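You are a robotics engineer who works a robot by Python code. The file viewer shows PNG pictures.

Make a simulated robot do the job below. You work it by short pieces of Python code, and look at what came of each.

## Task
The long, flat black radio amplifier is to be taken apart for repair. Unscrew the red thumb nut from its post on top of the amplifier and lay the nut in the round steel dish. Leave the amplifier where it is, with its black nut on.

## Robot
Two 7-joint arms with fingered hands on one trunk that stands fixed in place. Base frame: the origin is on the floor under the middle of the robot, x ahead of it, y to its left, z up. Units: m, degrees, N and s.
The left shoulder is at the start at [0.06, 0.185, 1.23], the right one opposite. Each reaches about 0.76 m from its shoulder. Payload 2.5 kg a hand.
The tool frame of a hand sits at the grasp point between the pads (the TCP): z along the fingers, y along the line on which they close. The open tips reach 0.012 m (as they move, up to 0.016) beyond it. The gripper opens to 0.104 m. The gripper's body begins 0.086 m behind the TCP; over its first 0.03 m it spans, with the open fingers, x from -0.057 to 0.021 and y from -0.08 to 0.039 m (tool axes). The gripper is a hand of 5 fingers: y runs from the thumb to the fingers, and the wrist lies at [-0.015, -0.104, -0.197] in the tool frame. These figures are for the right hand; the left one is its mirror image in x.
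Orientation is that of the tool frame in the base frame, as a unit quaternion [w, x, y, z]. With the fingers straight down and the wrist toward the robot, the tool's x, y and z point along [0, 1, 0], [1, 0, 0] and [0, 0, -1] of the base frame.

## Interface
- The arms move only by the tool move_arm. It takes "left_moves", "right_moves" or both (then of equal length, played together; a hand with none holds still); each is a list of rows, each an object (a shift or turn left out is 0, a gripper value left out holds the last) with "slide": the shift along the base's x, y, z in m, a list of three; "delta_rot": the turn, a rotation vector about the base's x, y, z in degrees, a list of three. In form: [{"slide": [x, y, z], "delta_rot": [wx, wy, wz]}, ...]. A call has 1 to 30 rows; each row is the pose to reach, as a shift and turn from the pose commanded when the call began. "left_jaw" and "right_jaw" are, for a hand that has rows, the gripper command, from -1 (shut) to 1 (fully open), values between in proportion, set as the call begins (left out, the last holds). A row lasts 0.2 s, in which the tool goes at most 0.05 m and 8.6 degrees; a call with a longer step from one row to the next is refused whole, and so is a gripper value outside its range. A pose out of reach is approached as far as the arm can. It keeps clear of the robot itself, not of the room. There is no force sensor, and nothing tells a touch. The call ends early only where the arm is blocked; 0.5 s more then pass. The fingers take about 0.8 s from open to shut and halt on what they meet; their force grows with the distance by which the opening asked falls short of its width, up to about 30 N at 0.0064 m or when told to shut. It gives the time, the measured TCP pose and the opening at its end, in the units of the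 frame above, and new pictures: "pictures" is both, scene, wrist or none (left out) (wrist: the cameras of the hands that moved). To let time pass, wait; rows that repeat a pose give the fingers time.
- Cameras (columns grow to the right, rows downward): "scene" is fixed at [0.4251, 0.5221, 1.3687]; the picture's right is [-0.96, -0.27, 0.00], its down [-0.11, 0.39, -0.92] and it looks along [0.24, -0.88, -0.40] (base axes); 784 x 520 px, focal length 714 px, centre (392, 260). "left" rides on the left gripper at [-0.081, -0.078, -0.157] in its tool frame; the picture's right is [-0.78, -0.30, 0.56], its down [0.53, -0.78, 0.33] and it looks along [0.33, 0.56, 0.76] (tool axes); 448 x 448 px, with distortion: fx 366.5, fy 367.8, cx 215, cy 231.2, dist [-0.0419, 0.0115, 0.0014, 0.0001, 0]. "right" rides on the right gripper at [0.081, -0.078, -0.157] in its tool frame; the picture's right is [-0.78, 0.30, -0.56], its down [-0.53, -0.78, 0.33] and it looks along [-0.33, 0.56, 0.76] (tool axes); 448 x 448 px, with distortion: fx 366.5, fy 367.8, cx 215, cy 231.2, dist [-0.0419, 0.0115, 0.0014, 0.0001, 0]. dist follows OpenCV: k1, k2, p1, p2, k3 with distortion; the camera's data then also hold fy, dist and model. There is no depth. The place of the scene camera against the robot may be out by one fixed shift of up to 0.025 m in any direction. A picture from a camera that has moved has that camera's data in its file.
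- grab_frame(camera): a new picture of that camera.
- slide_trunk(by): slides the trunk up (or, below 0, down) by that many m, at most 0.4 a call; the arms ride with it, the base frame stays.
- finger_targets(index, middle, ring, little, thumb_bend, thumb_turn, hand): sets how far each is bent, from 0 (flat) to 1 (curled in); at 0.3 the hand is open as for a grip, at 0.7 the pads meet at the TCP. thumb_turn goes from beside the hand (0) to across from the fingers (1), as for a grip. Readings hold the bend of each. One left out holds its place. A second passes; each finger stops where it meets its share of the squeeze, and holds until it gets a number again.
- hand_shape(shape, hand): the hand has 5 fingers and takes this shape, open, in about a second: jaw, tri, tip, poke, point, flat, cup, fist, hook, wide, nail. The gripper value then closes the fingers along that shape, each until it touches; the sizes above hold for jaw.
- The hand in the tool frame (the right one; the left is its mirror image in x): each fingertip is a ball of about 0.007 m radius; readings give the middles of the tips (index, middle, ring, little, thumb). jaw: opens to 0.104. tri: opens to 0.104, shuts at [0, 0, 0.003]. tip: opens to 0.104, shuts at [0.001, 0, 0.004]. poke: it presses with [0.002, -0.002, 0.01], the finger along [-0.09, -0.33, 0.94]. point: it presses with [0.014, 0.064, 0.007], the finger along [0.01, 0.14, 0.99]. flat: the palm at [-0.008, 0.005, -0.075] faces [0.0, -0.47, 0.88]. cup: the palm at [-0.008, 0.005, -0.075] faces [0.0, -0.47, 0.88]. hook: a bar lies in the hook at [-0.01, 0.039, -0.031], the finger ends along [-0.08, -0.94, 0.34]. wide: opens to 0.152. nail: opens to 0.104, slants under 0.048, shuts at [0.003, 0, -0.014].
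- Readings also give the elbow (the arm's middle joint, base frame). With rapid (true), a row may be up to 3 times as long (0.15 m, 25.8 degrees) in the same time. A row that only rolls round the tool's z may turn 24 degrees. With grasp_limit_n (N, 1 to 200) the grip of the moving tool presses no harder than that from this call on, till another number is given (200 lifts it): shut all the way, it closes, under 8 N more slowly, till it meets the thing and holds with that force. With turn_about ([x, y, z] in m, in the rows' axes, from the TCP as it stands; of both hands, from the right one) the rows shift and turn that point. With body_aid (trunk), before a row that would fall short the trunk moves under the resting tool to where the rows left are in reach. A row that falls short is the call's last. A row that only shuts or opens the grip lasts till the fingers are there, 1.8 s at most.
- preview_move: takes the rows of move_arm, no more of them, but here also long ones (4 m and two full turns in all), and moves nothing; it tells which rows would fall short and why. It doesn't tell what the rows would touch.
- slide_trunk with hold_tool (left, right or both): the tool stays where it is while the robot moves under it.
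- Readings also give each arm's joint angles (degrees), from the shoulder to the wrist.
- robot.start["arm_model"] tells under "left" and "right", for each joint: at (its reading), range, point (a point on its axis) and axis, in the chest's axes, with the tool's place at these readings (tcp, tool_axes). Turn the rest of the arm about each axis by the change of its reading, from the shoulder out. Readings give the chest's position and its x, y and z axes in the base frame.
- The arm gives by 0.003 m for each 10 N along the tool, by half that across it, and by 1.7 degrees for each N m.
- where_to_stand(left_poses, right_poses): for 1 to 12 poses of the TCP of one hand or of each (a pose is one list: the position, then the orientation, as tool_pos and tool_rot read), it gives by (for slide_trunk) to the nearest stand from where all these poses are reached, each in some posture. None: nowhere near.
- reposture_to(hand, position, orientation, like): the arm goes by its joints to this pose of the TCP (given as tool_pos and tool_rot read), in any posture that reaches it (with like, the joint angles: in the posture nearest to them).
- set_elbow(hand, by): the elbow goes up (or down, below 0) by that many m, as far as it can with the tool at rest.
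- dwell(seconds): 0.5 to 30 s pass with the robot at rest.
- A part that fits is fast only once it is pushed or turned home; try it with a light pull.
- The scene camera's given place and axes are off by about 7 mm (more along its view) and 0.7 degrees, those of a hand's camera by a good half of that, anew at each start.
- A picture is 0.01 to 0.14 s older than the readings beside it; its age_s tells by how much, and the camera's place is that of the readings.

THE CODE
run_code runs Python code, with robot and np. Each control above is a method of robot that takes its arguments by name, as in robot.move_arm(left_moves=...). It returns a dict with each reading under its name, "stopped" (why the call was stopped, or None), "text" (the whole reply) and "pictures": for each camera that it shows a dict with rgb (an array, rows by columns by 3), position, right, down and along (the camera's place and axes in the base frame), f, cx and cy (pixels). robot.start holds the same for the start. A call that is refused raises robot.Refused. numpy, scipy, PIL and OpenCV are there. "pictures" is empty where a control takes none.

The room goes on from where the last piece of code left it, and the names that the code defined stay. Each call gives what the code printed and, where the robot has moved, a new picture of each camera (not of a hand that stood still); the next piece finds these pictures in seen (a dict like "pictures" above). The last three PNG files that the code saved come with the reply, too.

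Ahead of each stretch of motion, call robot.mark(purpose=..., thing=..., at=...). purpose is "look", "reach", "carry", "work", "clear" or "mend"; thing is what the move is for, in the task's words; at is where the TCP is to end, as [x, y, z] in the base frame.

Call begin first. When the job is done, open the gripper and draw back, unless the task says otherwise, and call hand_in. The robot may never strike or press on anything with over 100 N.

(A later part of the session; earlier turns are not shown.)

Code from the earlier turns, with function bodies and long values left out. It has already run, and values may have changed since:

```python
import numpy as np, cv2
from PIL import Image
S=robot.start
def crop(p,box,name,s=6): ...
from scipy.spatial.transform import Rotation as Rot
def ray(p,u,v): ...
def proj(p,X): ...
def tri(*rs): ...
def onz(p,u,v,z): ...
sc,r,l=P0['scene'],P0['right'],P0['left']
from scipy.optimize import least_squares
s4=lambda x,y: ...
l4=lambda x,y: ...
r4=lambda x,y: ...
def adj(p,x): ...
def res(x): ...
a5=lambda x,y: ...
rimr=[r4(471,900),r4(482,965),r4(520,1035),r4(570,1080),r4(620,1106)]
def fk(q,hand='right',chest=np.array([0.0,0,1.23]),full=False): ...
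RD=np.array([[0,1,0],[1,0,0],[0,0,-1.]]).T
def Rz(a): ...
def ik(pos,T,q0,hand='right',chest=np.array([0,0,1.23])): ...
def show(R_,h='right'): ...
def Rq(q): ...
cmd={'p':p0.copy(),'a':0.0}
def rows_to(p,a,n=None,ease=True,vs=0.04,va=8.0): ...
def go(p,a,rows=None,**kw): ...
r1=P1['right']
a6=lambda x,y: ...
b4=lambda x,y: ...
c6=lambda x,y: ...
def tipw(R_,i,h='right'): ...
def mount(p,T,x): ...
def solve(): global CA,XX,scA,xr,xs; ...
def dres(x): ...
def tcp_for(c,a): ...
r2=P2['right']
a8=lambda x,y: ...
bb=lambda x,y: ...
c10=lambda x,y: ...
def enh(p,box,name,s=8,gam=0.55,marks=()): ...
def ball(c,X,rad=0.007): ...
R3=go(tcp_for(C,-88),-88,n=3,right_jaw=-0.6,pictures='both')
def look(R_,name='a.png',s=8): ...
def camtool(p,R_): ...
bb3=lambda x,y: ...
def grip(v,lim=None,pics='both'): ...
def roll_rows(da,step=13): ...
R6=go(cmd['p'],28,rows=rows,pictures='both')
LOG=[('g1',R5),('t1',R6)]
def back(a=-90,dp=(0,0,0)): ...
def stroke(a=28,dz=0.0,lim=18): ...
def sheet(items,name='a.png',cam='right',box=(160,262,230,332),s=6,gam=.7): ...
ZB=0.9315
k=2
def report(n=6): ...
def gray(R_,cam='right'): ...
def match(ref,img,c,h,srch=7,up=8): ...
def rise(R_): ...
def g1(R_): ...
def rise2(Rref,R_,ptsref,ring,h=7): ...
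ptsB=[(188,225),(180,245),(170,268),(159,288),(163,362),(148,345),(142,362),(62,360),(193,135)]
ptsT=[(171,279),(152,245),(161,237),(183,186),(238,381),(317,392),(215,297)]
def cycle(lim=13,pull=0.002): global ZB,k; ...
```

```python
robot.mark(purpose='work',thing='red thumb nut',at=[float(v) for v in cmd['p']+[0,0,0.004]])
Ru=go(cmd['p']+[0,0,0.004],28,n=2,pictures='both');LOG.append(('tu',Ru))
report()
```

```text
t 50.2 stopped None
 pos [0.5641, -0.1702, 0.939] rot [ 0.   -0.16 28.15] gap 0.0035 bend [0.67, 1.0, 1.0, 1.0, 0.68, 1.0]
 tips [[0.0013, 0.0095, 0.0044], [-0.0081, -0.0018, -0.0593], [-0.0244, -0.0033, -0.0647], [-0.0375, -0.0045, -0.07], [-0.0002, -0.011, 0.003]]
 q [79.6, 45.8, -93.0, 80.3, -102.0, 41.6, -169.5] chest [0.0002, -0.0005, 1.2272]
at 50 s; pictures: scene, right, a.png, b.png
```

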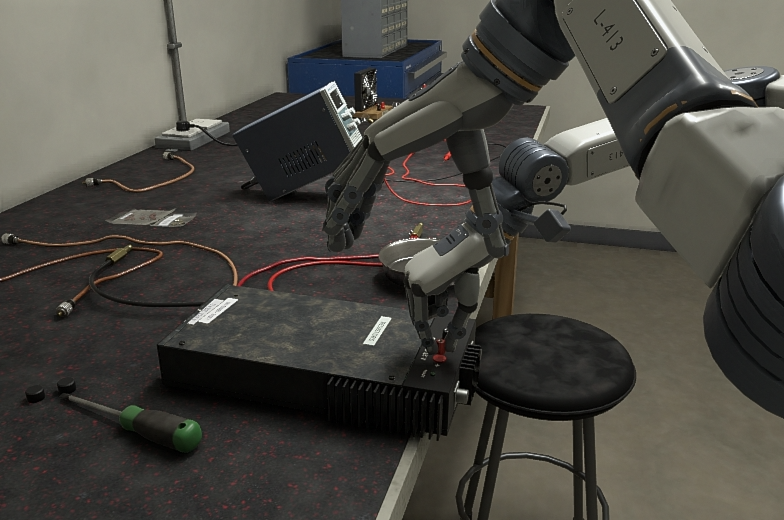

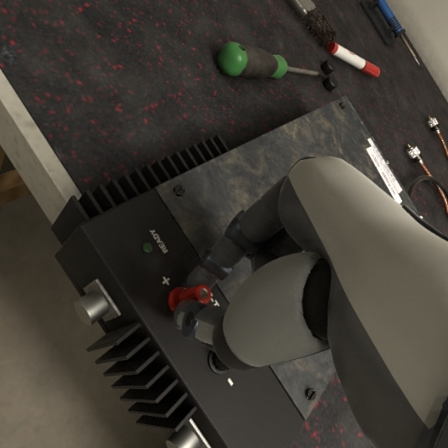

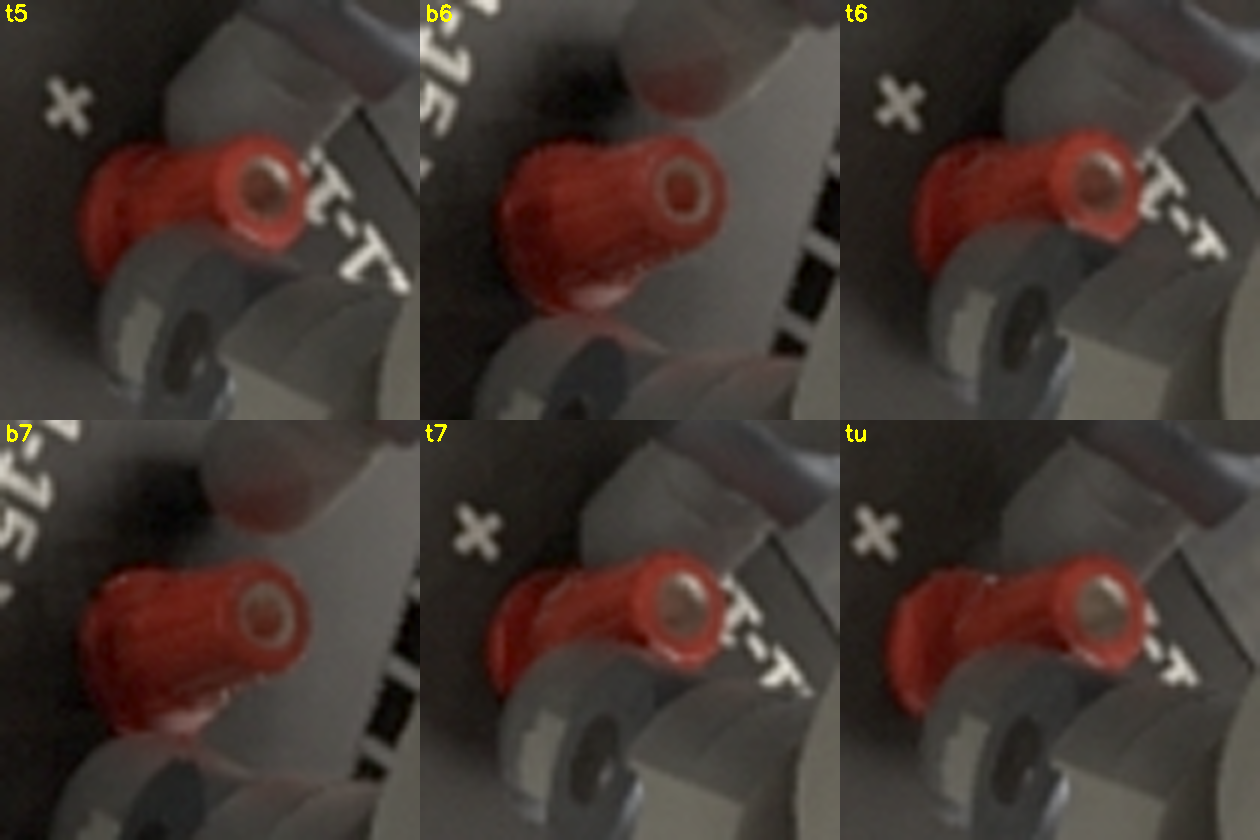

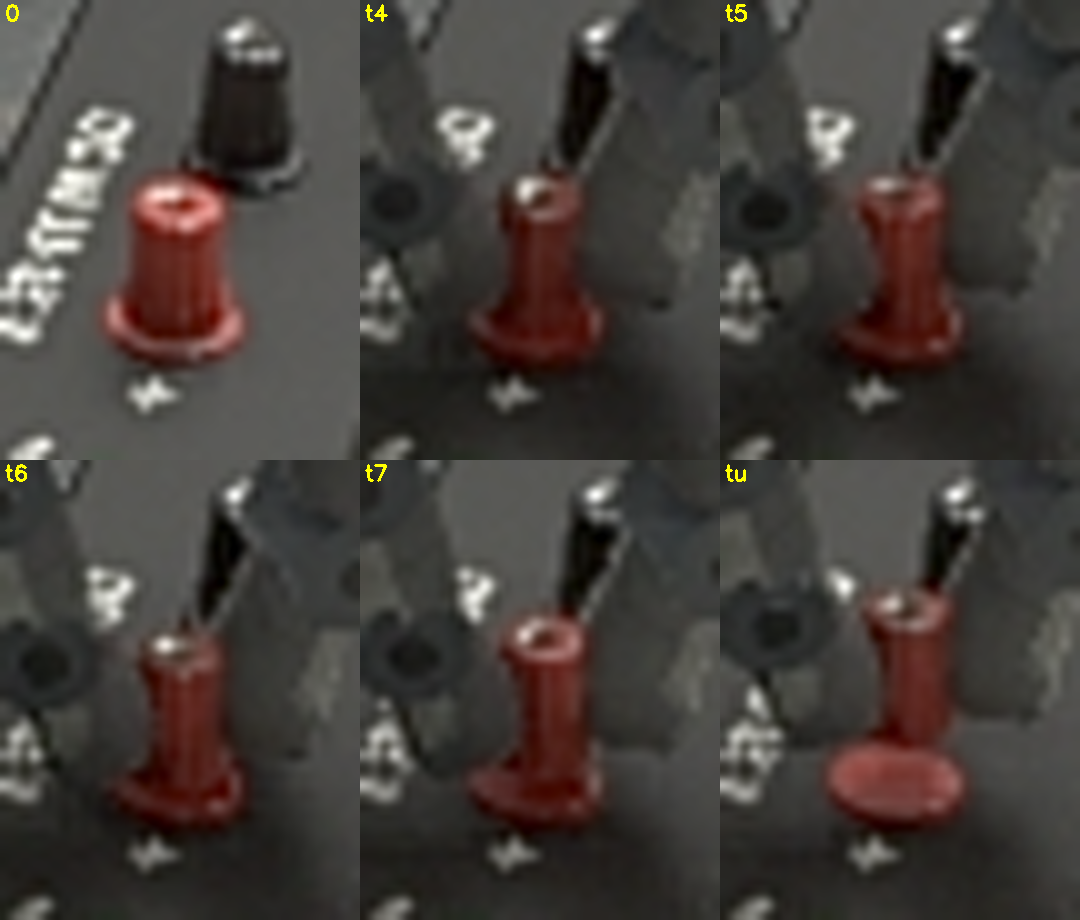

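```python
enh(r2,(150,0,290,90),'a.png',8,gam=.7)
enh(r1,(240,100,350,200),'b.png',9,gam=.8)
enh(sc,(365,225,485,305),'c.png',9,gam=.6)
```

```text
at 50 s; pictures: a.png, b.png, c.png
```

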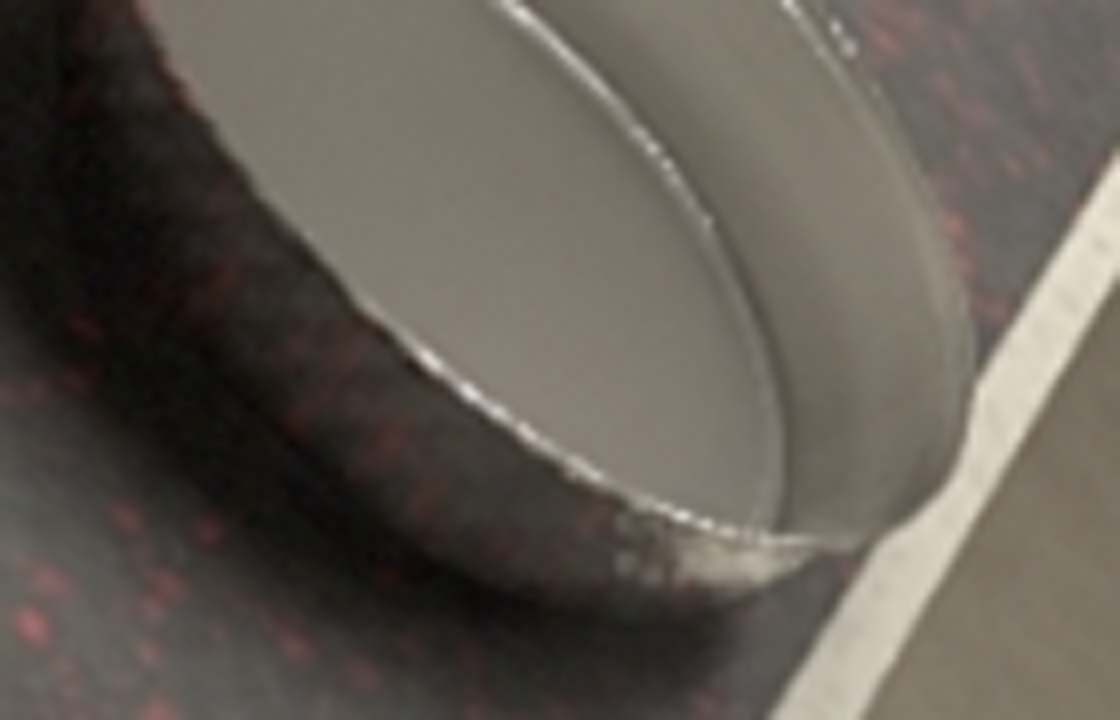

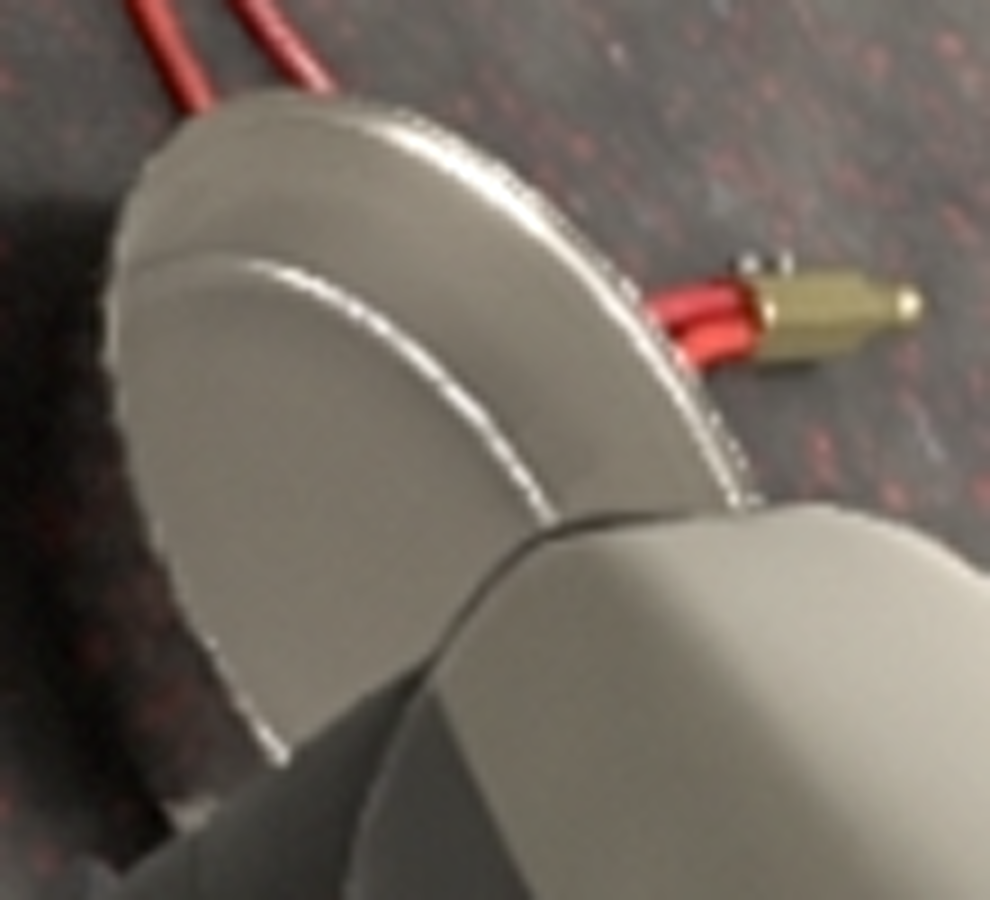

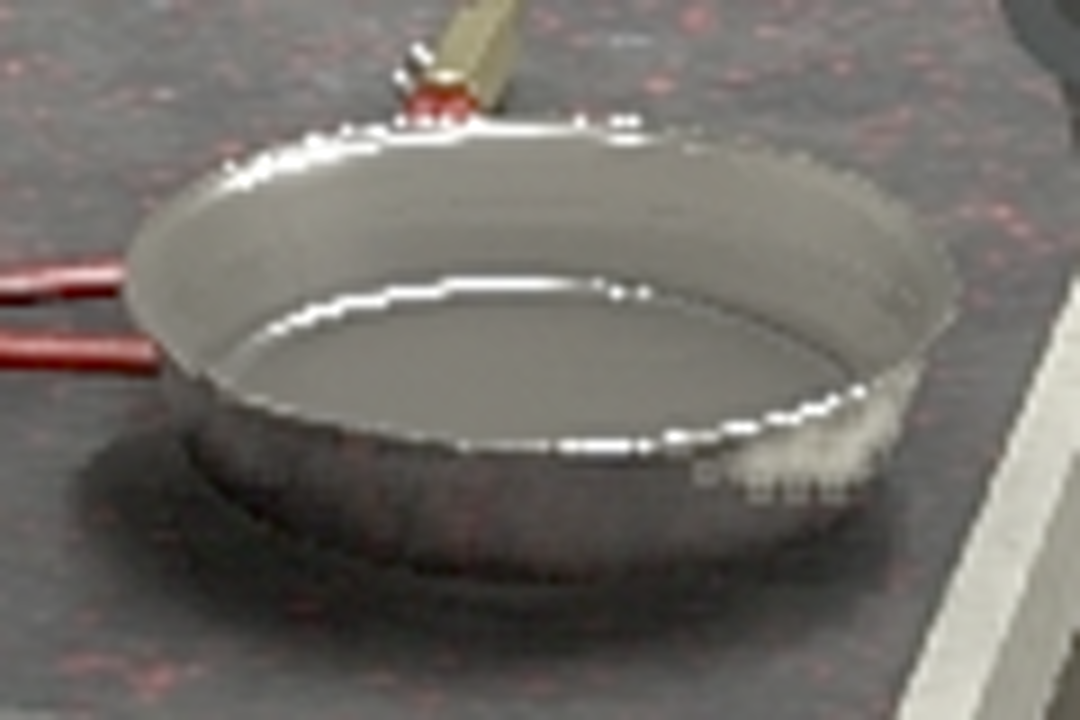

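```python
A_=lambda x,y:(150+x/8,y/8);B_=lambda x,y:(240+x/9,100+y/9);C_=lambda x,y:(365+x/9,225+y/9)
RIM={'r2':[A_(*p) for p in[(135,5),(215,135),(355,300),(470,395),(680,517),(830,547),(945,480),(977,360),(935,205),(845,45)]],
'r1':[B_(*p) for p in[(280,765),(160,555),(105,330),(150,160),(270,90),(450,130),(630,290),(750,490)]],
's':[C_(*p) for p in[(124,280),(230,170),(430,120),(620,120),(800,155),(962,290),(860,392),(610,447),(400,440),(220,387)]],'r':rimr}
FL={'r2':[A_(*p) for p in[(510,5),(650,145),(712,225),(765,350),(777,450)]],'r1':[B_(*p) for p in[(140,275),(255,265),(360,315),(470,410),(545,510)]],'s':[C_(*p) for p in[(275,330),(370,300),(520,285),(640,293),(780,332)]]}
def cf(D,x):return [np.linalg.norm(onz(CA[c],*uv,x[2])[:2]-x[:2])-x[3] for c,L in D.items() for uv in L]
g=least_squares(lambda x:cf(RIM,x),[.66,-.5,.9,.07]);print(g.x.round(4),np.round(g.fun*1000,1))
g2=least_squares(lambda x:cf(FL,[g.x[0],g.x[1],x[0],x[1]]),[.87,.06]);print(g2.x.round(4),np.round(g2.fun*1000,1))
D=np.array([g.x[0],g.x[1],g2.x[0]])
for a in(0,-20,-30,-40):
  for dx in(0,-0.015):
    tgt=D+[dx,-dx,0.015]
    rows=[{'slide':list(tgt+[0,0,.06]-cmd['p']),'delta_rot':[0,0,a-28]},{'slide':list(tgt-cmd['p']),'delta_rot':[0,0,a-28]}]
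    print(a,dx,robot.preview_move(right_moves=rows)['text'].split('\n')[0])
```

```text
[ 0.6606 -0.503   0.8985  0.0753] [ 1.7  1.2  1.  -0.1  0.1  0.6 -0.4  0.1 -1.4 -3.  -0.5 -1.3 -0.6 -0.9
 -0.6  1.6  1.3  0.2 -0.6 -1.5  0.2  0.9  1.6  1.4 -1.2 -1.6 -0.1 -0.1
 -0.4  1.8  1.8 -0.3 -0.9]
[0.869  0.0619] [-2.4 -2.2 -0.3 -1.  -1.5  0.1  0.9  0.5  1.3  2.2  0.4  0.1  0.2  0.8
  1. ]
0 0 right hand would fall short: row 1, 2 (row 1: joint 7 at its end (1 is at the shoulder); short by 0.309 m and 25.0 degrees; no clear posture reaches the last pose from here; with body_aid the robot looks for a place from which the rows are in reach)
0 -0.015 right hand would fall short: row 1, 2 (row 1: joint 7 at its end (1 is at the shoulder); short by 0.288 m and 24.0 degrees; no clear posture reaches the last pose from here; with body_aid the robot looks for a place from which the rows are in reach)
-20 0 right hand would fall short: row 1, 2 (row 1: joint 7 at its end (1 is at the shoulder); short by 0.205 m and 28.0 degrees; no clear posture reaches the last pose from here; with body_aid the robot looks for a place from which the rows are in reach)
-20 -0.015 right hand would fall short: row 1, 2 (row 1: joint 7 at its end (1 is at the shoulder); short by 0.128 m and 19.0 degrees; no clear posture reaches the last pose from here; with body_aid the robot looks for a place from which the rows are in reach)
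-30 0 right hand would fall short: row 1, 2 (row 1: joint 7 at its end (1 is at the shoulder); short by 0.097 m and 16.0 degrees; no clear posture reaches the last pose from here; with body_aid the robot looks for a place from which the rows are in reach)
-30 -0.015 right hand would fall short: row 1, 2 (row 1: joint 7 at its end (1 is at the shoulder); short by 0.052 m and 9.0 degrees; no clear posture reaches the last pose from here; with body_aid the robot looks for a place from which the rows are in reach)
-40 0 right hand would fall short: row 1, 2 (row 1: joint 7 at its end (1 is at the shoulder); short by 0.077 m and 14.0 degrees; no clear posture reaches the last pose from here; with body_aid the robot looks for a place from which the rows are in reach)
-40 -0.015 right hand would fall short: row 1, 2 (row 1: the arm is stretched; short by 0.047 m and 9.0 degrees; no clear posture reaches the last pose from here; with body_aid the robot looks for a place from which the rows are in reach)
at 50 s; pictures: scene
```

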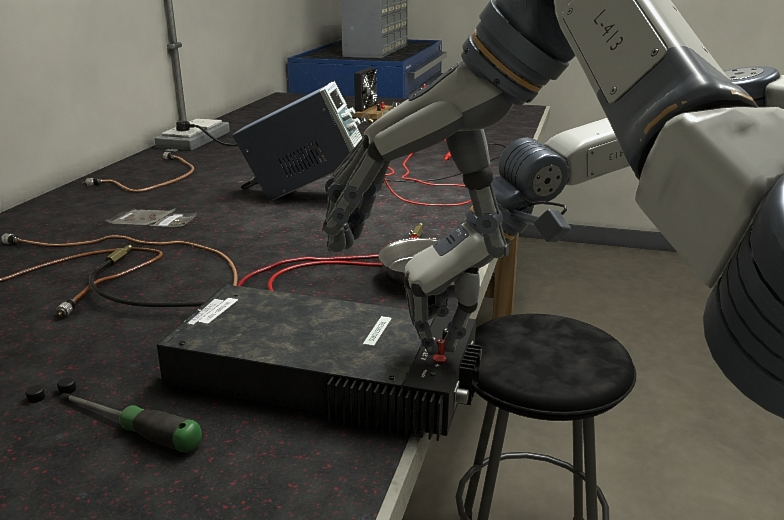

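```python
from scipy.interpolate import CubicSpline
from scipy.spatial.transform import Slerp
cmd['R']=Rz(28)@RD
u=np.array([np.cos(np.radians(-28)),np.sin(np.radians(-28)),0])
def Rlean(a,th):return Rot.from_rotvec(np.array([u[1],-u[0],0])*np.radians(th)).as_matrix()@Rz(a)@RD
def row(p,R):return {'slide':[float(v) for v in np.array(p)-cmd['p']],'delta_rot':[float(v) for v in Rot.from_matrix(R@cmd['R'].T).as_rotvec(degrees=True)]}
def carry_rows(tgt,Rt,n=13):
    p=cmd['p'];P0_=p+[0,0,0.016];c1=P0_+[0,0,0.05];c2=tgt+[-0.03,0.12,0.0]
    sl=Slerp([0,1],Rot.from_matrix([cmd['R'],Rt]))
    rows=[row(p+[0,0,0.007],cmd['R']),row(P0_,cmd['R'])]
    t=np.linspace(0,1,400)[:,None];B=(1-t)**3*P0_+3*(1-t)**2*t*c1+3*(1-t)*t**2*c2+t**3*tgt
    L=np.r_[0,np.cumsum(np.linalg.norm(np.diff(B,axis=0),axis=1))];L/=L[-1]
    w=np.ones(n);w[[0,-1]]=0.4;w[[1,-2]]=0.75;s=np.cumsum(w)/w.sum()
    for si in s:
        rows.append(row([np.interp(si,L,B[:,j]) for j in range(3)],sl(min(1,si*1.15)).as_matrix()))
    return rows
for a,th,d in((-36,13,.018),(-36,15,.018),(-45,15,.018),(-45,13,.018),(-36,12,.022)):
    tgt=D-u*d;tgt[2]=0.885+0.13;Rt_=Rlean(a,th)
    rows=carry_rows(tgt,Rt_)+[row(tgt+[0,0,-0.015],Rt_)]
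    w=tgt+Rt_@[-.015,-.104,-.197];print(a,th,d,np.linalg.norm(w-[.06,-.185,1.23]).round(3),robot.preview_move(right_moves=rows)['text'])
    print(ik(tgt,Rt_,np.array(Ru['right_joint angles']))[0].round(0))
```

```text
-36 13 0.018 0.517 every row is in reach
right fingertips at the last pose, as now bent (base frame): [[0.653, -0.5, 0.998], [0.627, -0.495, 1.056], [0.614, -0.507, 1.061], [0.605, -0.515, 1.065], [0.637, -0.489, 0.994]]
[  85.   45.  -94.   36. -116.   40. -137.]
-36 15 0.018 0.512 every row is in reach
right fingertips at the last pose, as now bent (base frame): [[0.653, -0.5, 0.998], [0.625, -0.494, 1.056], [0.612, -0.506, 1.06], [0.603, -0.514, 1.065], [0.637, -0.49, 0.994]]
[  85.   48.  -93.   40. -121.   39. -132.]
-45 15 0.018 0.513 every row is in reach
right fingertips at the last pose, as now bent (base frame): [[0.653, -0.502, 0.998], [0.624, -0.493, 1.055], [0.61, -0.503, 1.059], [0.6, -0.51, 1.063], [0.638, -0.488, 0.994]]
[  85.   45.  -94.   39. -126.   44. -120.]
-45 13 0.018 0.518 every row is in reach
right fingertips at the last pose, as now bent (base frame): [[0.653, -0.501, 0.998], [0.626, -0.494, 1.056], [0.612, -0.504, 1.06], [0.602, -0.511, 1.064], [0.638, -0.488, 0.994]]
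[  86.   43.  -96.   35. -121.   44. -125.]
-36 12 0.022 0.516 every row is in reach
right fingertips at the last pose, as now bent (base frame): [[0.65, -0.498, 0.997], [0.624, -0.493, 1.057], [0.612, -0.505, 1.062], [0.603, -0.514, 1.066], [0.633, -0.488, 0.994]]
[  86.   46.  -94.   37. -116.   41. -138.]
at 50 s; pictures: scene
```

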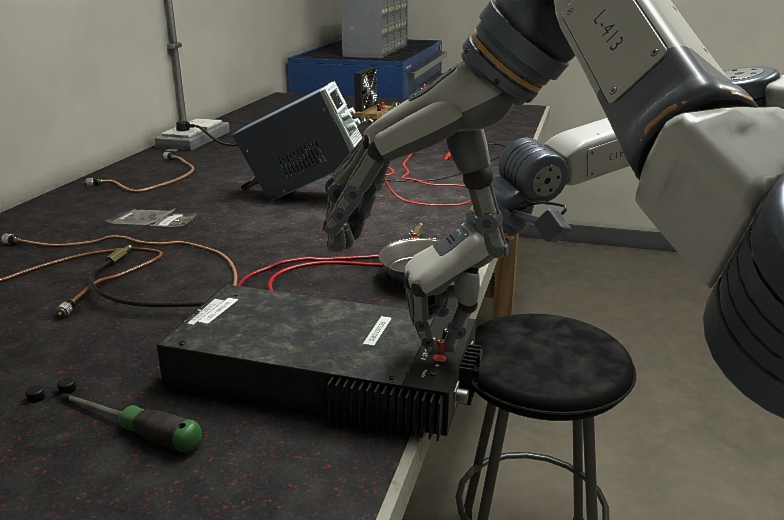

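```python
tgt=D-u*0.018;tgt[2]=1.015;Rt_=Rlean(-36,14)
robot.mark(purpose='carry',thing='red thumb nut',at=[float(tgt[0]),float(tgt[1]),0.885])
Rc=robot.move_arm(right_moves=carry_rows(tgt,Rt_),pictures='both');show(Rc)
cmd['p']=tgt.copy();cmd['R']=Rt_
rc=Rc['pictures']['right'];rcA=mount(rc,Rq(Rc['right_tool_rot']),xr)
def circ(c,z,rad):return [(proj(c,[D[0]+rad*np.cos(t),D[1]+rad*np.sin(t),z]),0.4) for t in np.linspace(0,6.28,36)]
enh(rc,(40,170,290,420),'a.png',4,gam=.8,marks=circ(rcA,g.x[2],g.x[3])+circ(rcA,g2.x[0],g2.x[1]))
enh(Rc['pictures']['scene'],(405,310,475,385),'b.png',10)
```

```text
t 53.6 stopped None
 pos [0.6442, -0.495, 1.0137] rot [ -2.64 -13.72 -36.02] gap 0.0034 bend [0.67, 1.0, 1.0, 1.0, 0.68, 1.0]
 tips [[0.0013, 0.0095, 0.0044], [-0.0081, -0.0018, -0.0593], [-0.0244, -0.0033, -0.0647], [-0.0375, -0.0045, -0.07], [-0.0002, -0.011, 0.003]]
 q [83.9, 46.5, -89.0, 37.9, -120.8, 41.1, -136.3] chest [0.0003, 0.0005, 1.2261]
at 54 s; pictures: scene, right, a.png, b.png
```

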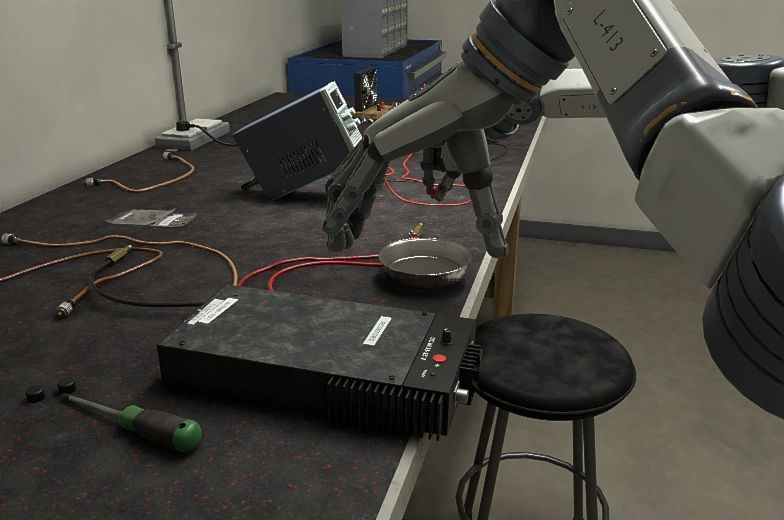

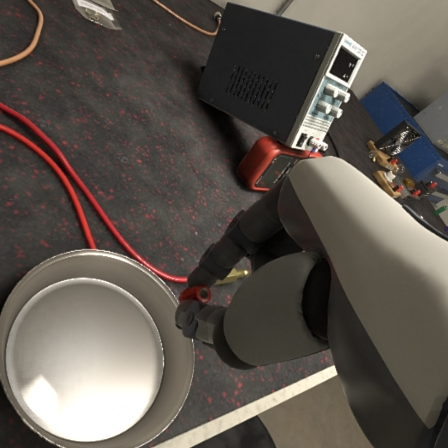

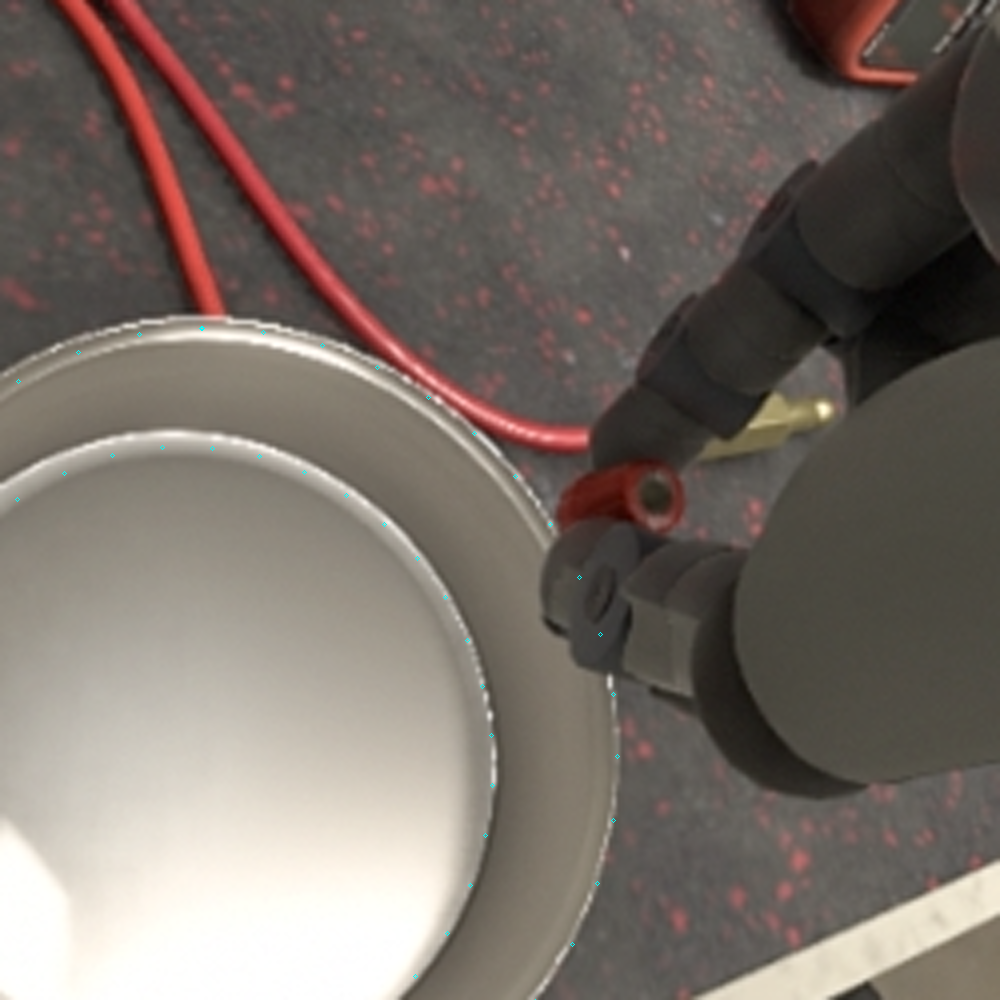

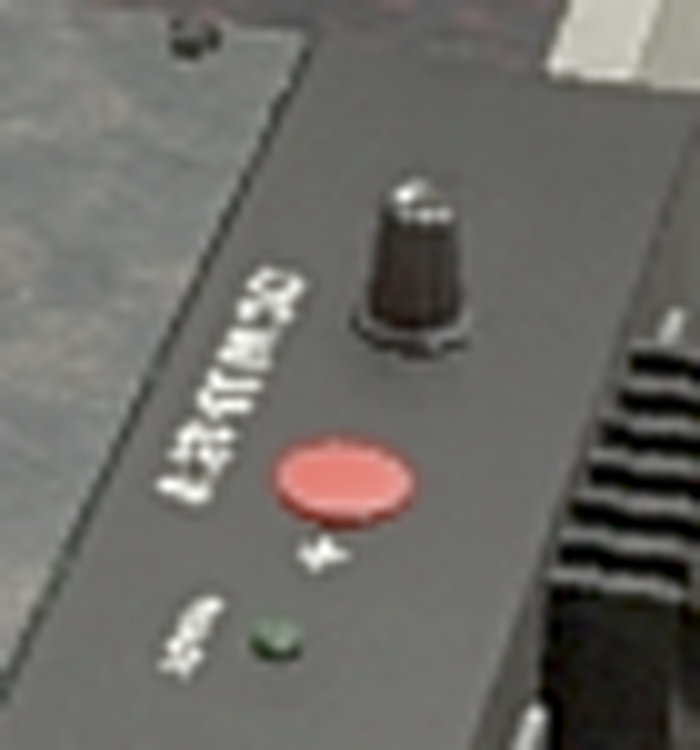

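```python
CA['rc']=rcA;E_=lambda x,y:(40+x/4,170+y/4)
RIM['rc']=[E_(*p) for p in[(5,375),(100,330),(220,316),(330,340),(440,398),(540,505),(617,720),(608,860),(540,990)]]+[(1,330),(12,412),(45,443)]
FL['rc']=[E_(*p) for p in[(5,487),(90,445),(190,435),(300,465),(390,520),(455,605),(492,730),(482,850),(420,975)]]+[(8,360),(22,305),(20,405),(70,437)]
g=least_squares(lambda x:cf(RIM,x),[.66,-.5,.9,.07],loss='soft_l1',f_scale=.001);print(g.x.round(4),np.round(g.fun*1000,1))
g2=least_squares(lambda x:cf(FL,x),[.66,-.5,.87,.06],loss='soft_l1',f_scale=.001);print(g2.x.round(4),np.round(g2.fun*1000,1))
Rd=robot.slide_trunk(by=-0.118);show(Rd);print(Rd['left_tool_pos'])
ps=robot.grab_frame(camera='scene')['pictures']['scene'];pr=robot.grab_frame(camera='right')['pictures']['right']
enh(ps,(365,205,495,305),'a.png',8,gam=.6)
enh(pr,(120,220,280,380),'b.png',6,gam=.8)
```

```text
[ 0.661  -0.5025  0.8989  0.0756] [ 1.2  0.8  0.7 -0.2  0.1  0.6 -0.5 -0.1 -1.8 -3.6 -0.6 -1.7 -1.3 -1.8
 -1.7  0.5  0.4 -0.4 -1.6 -2.6 -0.8  0.   1.1  1.5 -1.  -1.4 -0.2 -0.6
 -0.7  1.7  2.   0.  -0.6  1.4  1.9  1.9  1.2  1.   0.1  0.1  0.8 -0.5
 -0.4  3.1  2.4]
[ 0.6618 -0.5024  0.8682  0.0637] [-2.4 -1.6  0.4 -0.4 -1.3 -2.9 -1.2 -0.8  0.6  2.1 -1.  -0.4  0.6  1.6
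  1.7  0.5  0.8  0.4 -0.6  0.6  0.4 -0.1 -0.3  0.3 -0.3  3.   0.8 -1. ]
t 55.5 stopped None
 pos [0.6444, -0.4951, 0.8969] rot [ -2.72 -13.95 -35.91] gap 0.0034 bend [0.67, 1.0, 1.0, 1.0, 0.68, 1.0]
 tips [[0.0013, 0.0095, 0.0044], [-0.0081, -0.0018, -0.0593], [-0.0244, -0.0033, -0.0647], [-0.0375, -0.0045, -0.07], [-0.0002, -0.011, 0.003]]
 q [84.1, 46.5, -89.3, 38.3, -121.0, 41.2, -135.9] chest [-0.0005, -0.0005, 1.1078]
[0.54, 0.0305, 1.0349]
at 55 s; pictures: scene, right, left, a.png, b.png
```

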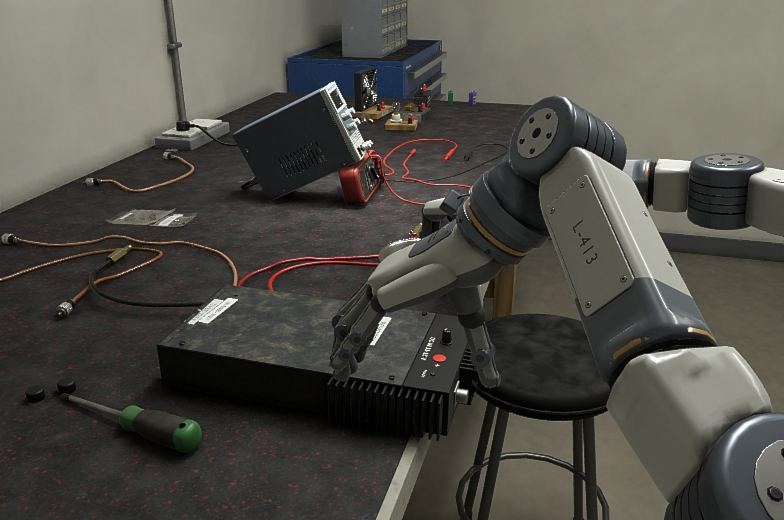

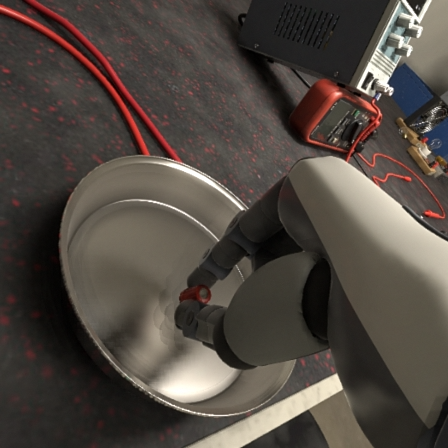

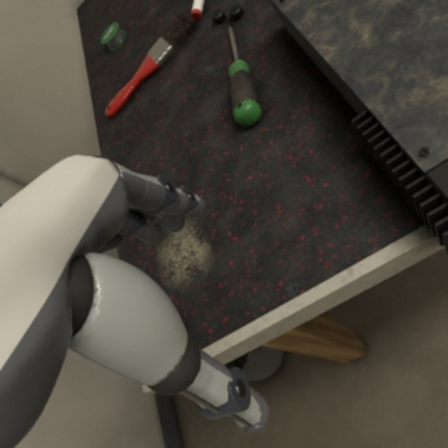

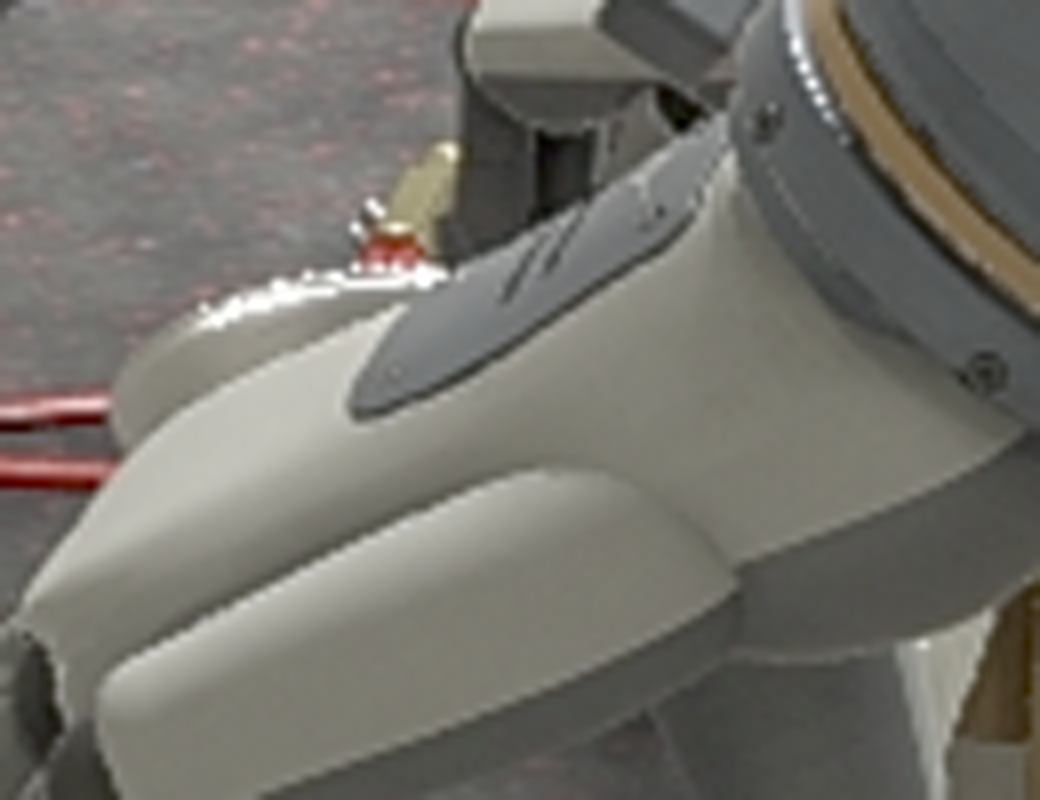

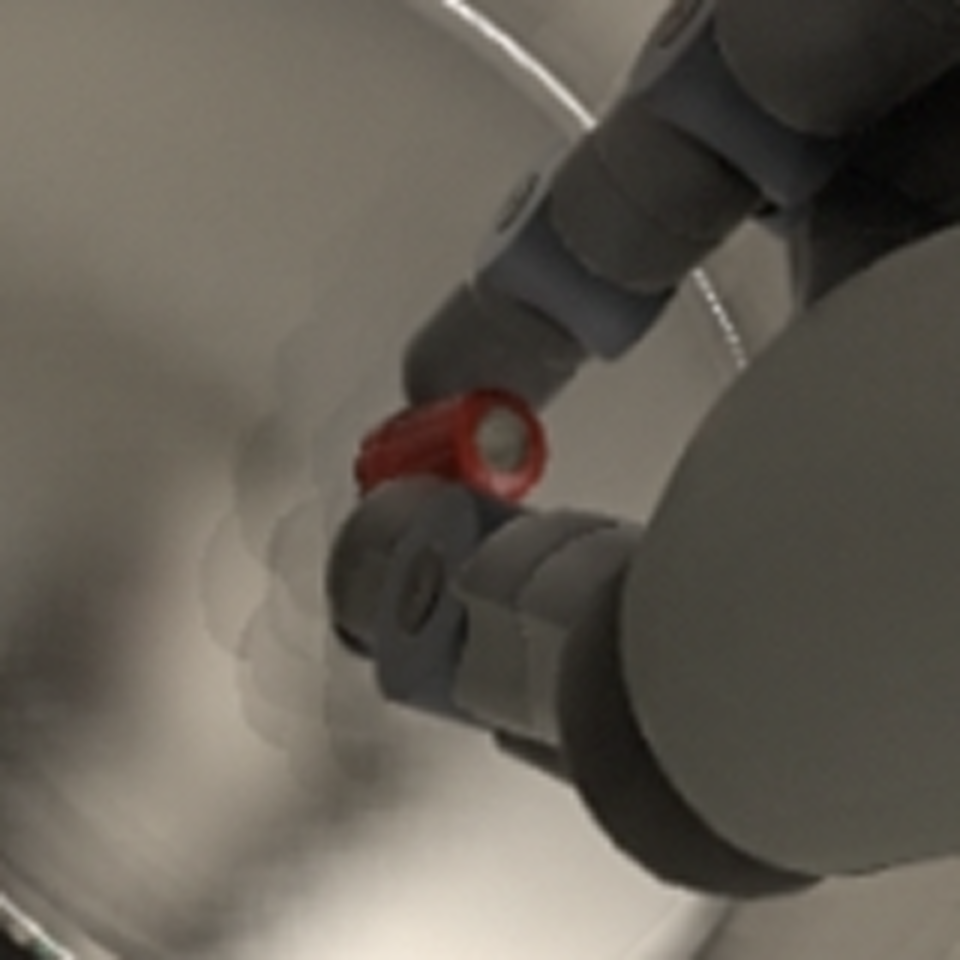

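```python
cmd['p']=cmd['p']+[0,0,-0.118]
pz=cmd['p']+[0,0,-0.014]
Re=robot.move_arm(right_moves=[row(cmd['p']+[0,0,-dz],cmd['R']) for dz in(0.007,0.012,0.014)],pictures='wrist');show(Re);cmd['p']=pz
if Re['stopped'] is None:
    robot.mark(purpose='clear',thing='red thumb nut',at=[float(v) for v in pz])
    Rf=grip(-0.62,pics='wrist')
    enh(Re['pictures']['right'],(120,220,280,380),'a.png',5,gam=.8)
    enh(Rf['pictures']['right'],(120,220,280,380),'b.png',5,gam=.8)
```

```text
t 56.5 stopped None
 pos [0.6467, -0.4953, 0.8873] rot [ -2.48 -14.37 -35.85] gap 0.0034 bend [0.67, 1.0, 1.0, 1.0, 0.69, 1.0]
 tips [[0.0013, 0.0095, 0.0044], [-0.0081, -0.0018, -0.0593], [-0.0244, -0.0033, -0.0647], [-0.0375, -0.0045, -0.07], [-0.0013, -0.0101, 0.0026]]
 q [82.8, 45.9, -89.2, 37.2, -121.0, 39.6, -135.6] chest [-0.0015, 0.0002, 1.1076]
t 57.8 stopped None
 pos [0.6461, -0.4959, 0.8887] rot [ -2.48 -14.7  -35.84] gap 0.0235 bend [0.62, 0.95, 0.97, 0.98, 0.61, 1.0]
 tips [[-0.0006, 0.0172, 0.0041], [-0.0099, -0.0042, -0.0505], [-0.0257, -0.0057, -0.0591], [-0.036, -0.0075, -0.0642], [-0.0011, -0.015, 0.0007]]
 q [82.7, 46.0, -89.1, 37.0, -121.0, 39.1, -135.5] chest [-0.0012, -0.0, 1.1075]
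at 58 s; pictures: scene, right, a.png, b.png
```

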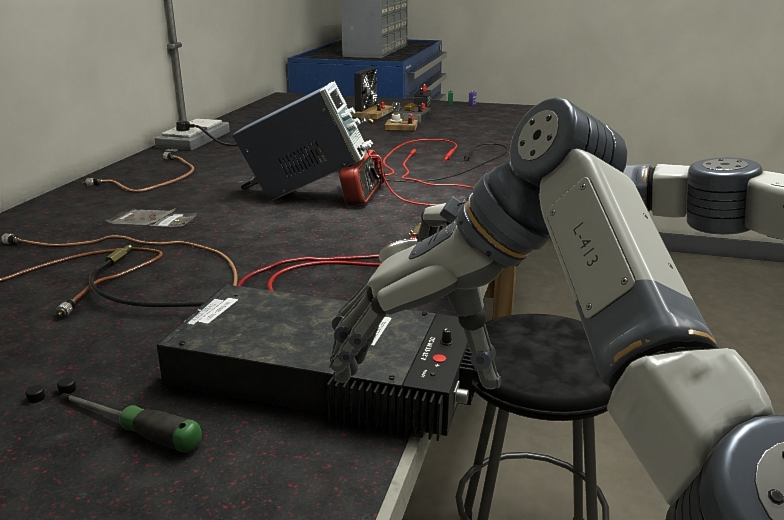

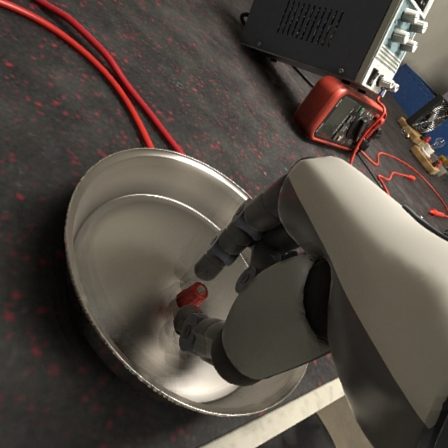

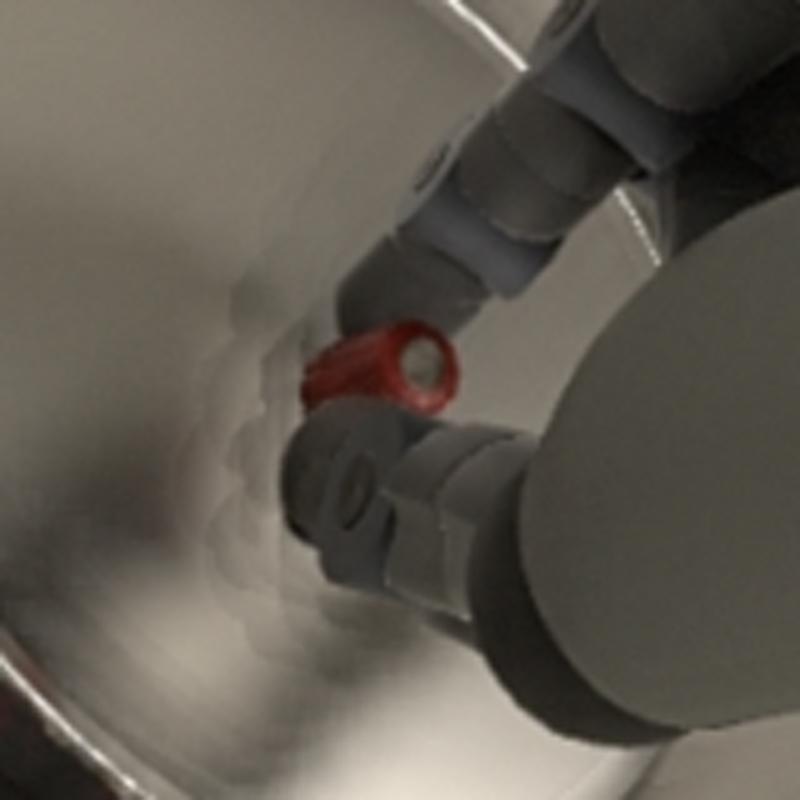

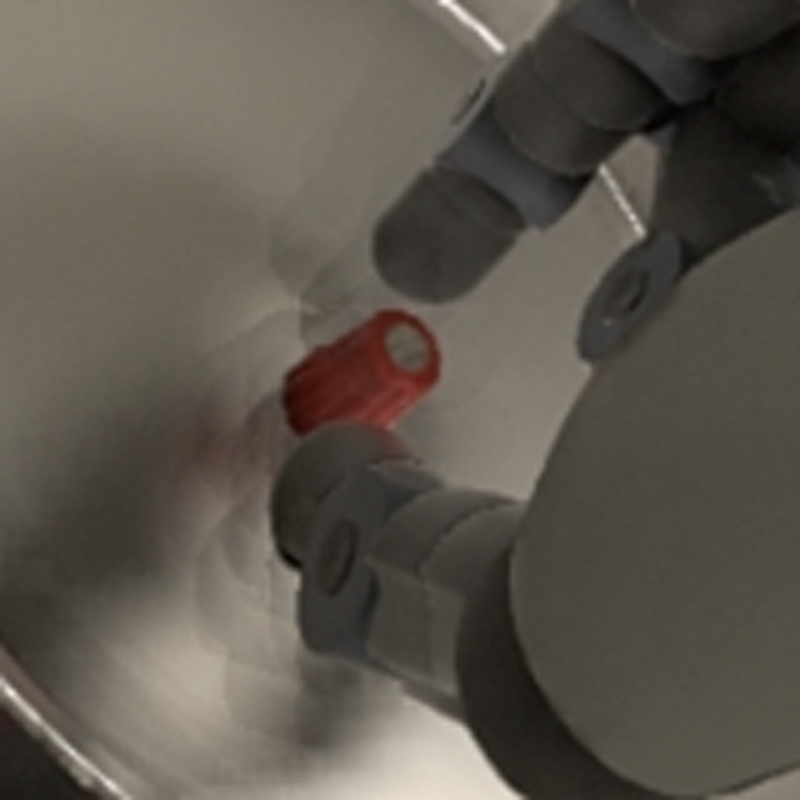

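```python
end=cmd['p']+[0,0,0.118]-u*0.12+[0,0,0.03]
robot.mark(purpose='clear',thing='red thumb nut',at=[float(v) for v in end])
Rg=robot.slide_trunk(by=0.118);show(Rg);cmd['p']=cmd['p']+[0,0,0.118]
pg=robot.grab_frame(camera='right')['pictures']['right']
rows=[row(cmd['p']+(end-cmd['p'])*s,cmd['R']) for s in(0.15,0.45,0.8,1.0)]
Rh=robot.move_arm(right_moves=rows,right_jaw=1,pictures='both');show(Rh);cmd['p']=end
enh(pg,(0,230,220,448),'a.png',4,gam=.9)
enh(Rh['pictures']['scene'],(360,210,520,430),'b.png',5,gam=.7)
d=np.abs(np.asarray(Rh['pictures']['scene']['rgb']).astype(float)-np.asarray(sc['rgb']).astype(float)).mean(2)
Image.fromarray(np.clip(d*4,0,255).astype(np.uint8)).save('c.png')
```

```text
t 59.8 stopped None
 pos [0.6442, -0.4961, 0.998] rot [ -2.48 -14.2  -35.75] gap 0.0225 bend [0.62, 0.93, 0.95, 0.96, 0.61, 1.0]
 tips [[0.0001, 0.0175, 0.0041], [-0.0078, -0.0036, -0.0465], [-0.0251, -0.0071, -0.0561], [-0.036, -0.008, -0.0621], [-0.0001, -0.0177, 0.0028]]
 q [82.3, 45.9, -90.0, 37.1, -120.8, 38.7, -134.9] chest [-0.0014, 0.0007, 1.2249]
t 61.2 stopped None
 pos [0.5386, -0.441, 1.0301] rot [ -2.48 -14.21 -36.01] gap 0.0916 bend [0.31, 0.93, 0.95, 0.96, 0.34, 0.97]
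 tips [[-0.0002, 0.0584, 0.0015], [-0.0078, -0.0036, -0.0465], [-0.0251, -0.0071, -0.0561], [-0.036, -0.008, -0.0621], [0.0009, -0.059, 0.002]]
 q [86.1, 73.8, -91.4, 93.8, -138.6, 59.6, -107.6] chest [-0.0014, 0.0008, 1.2249]
at 61 s; pictures: scene, right, left, a.png, b.png, c.png
```

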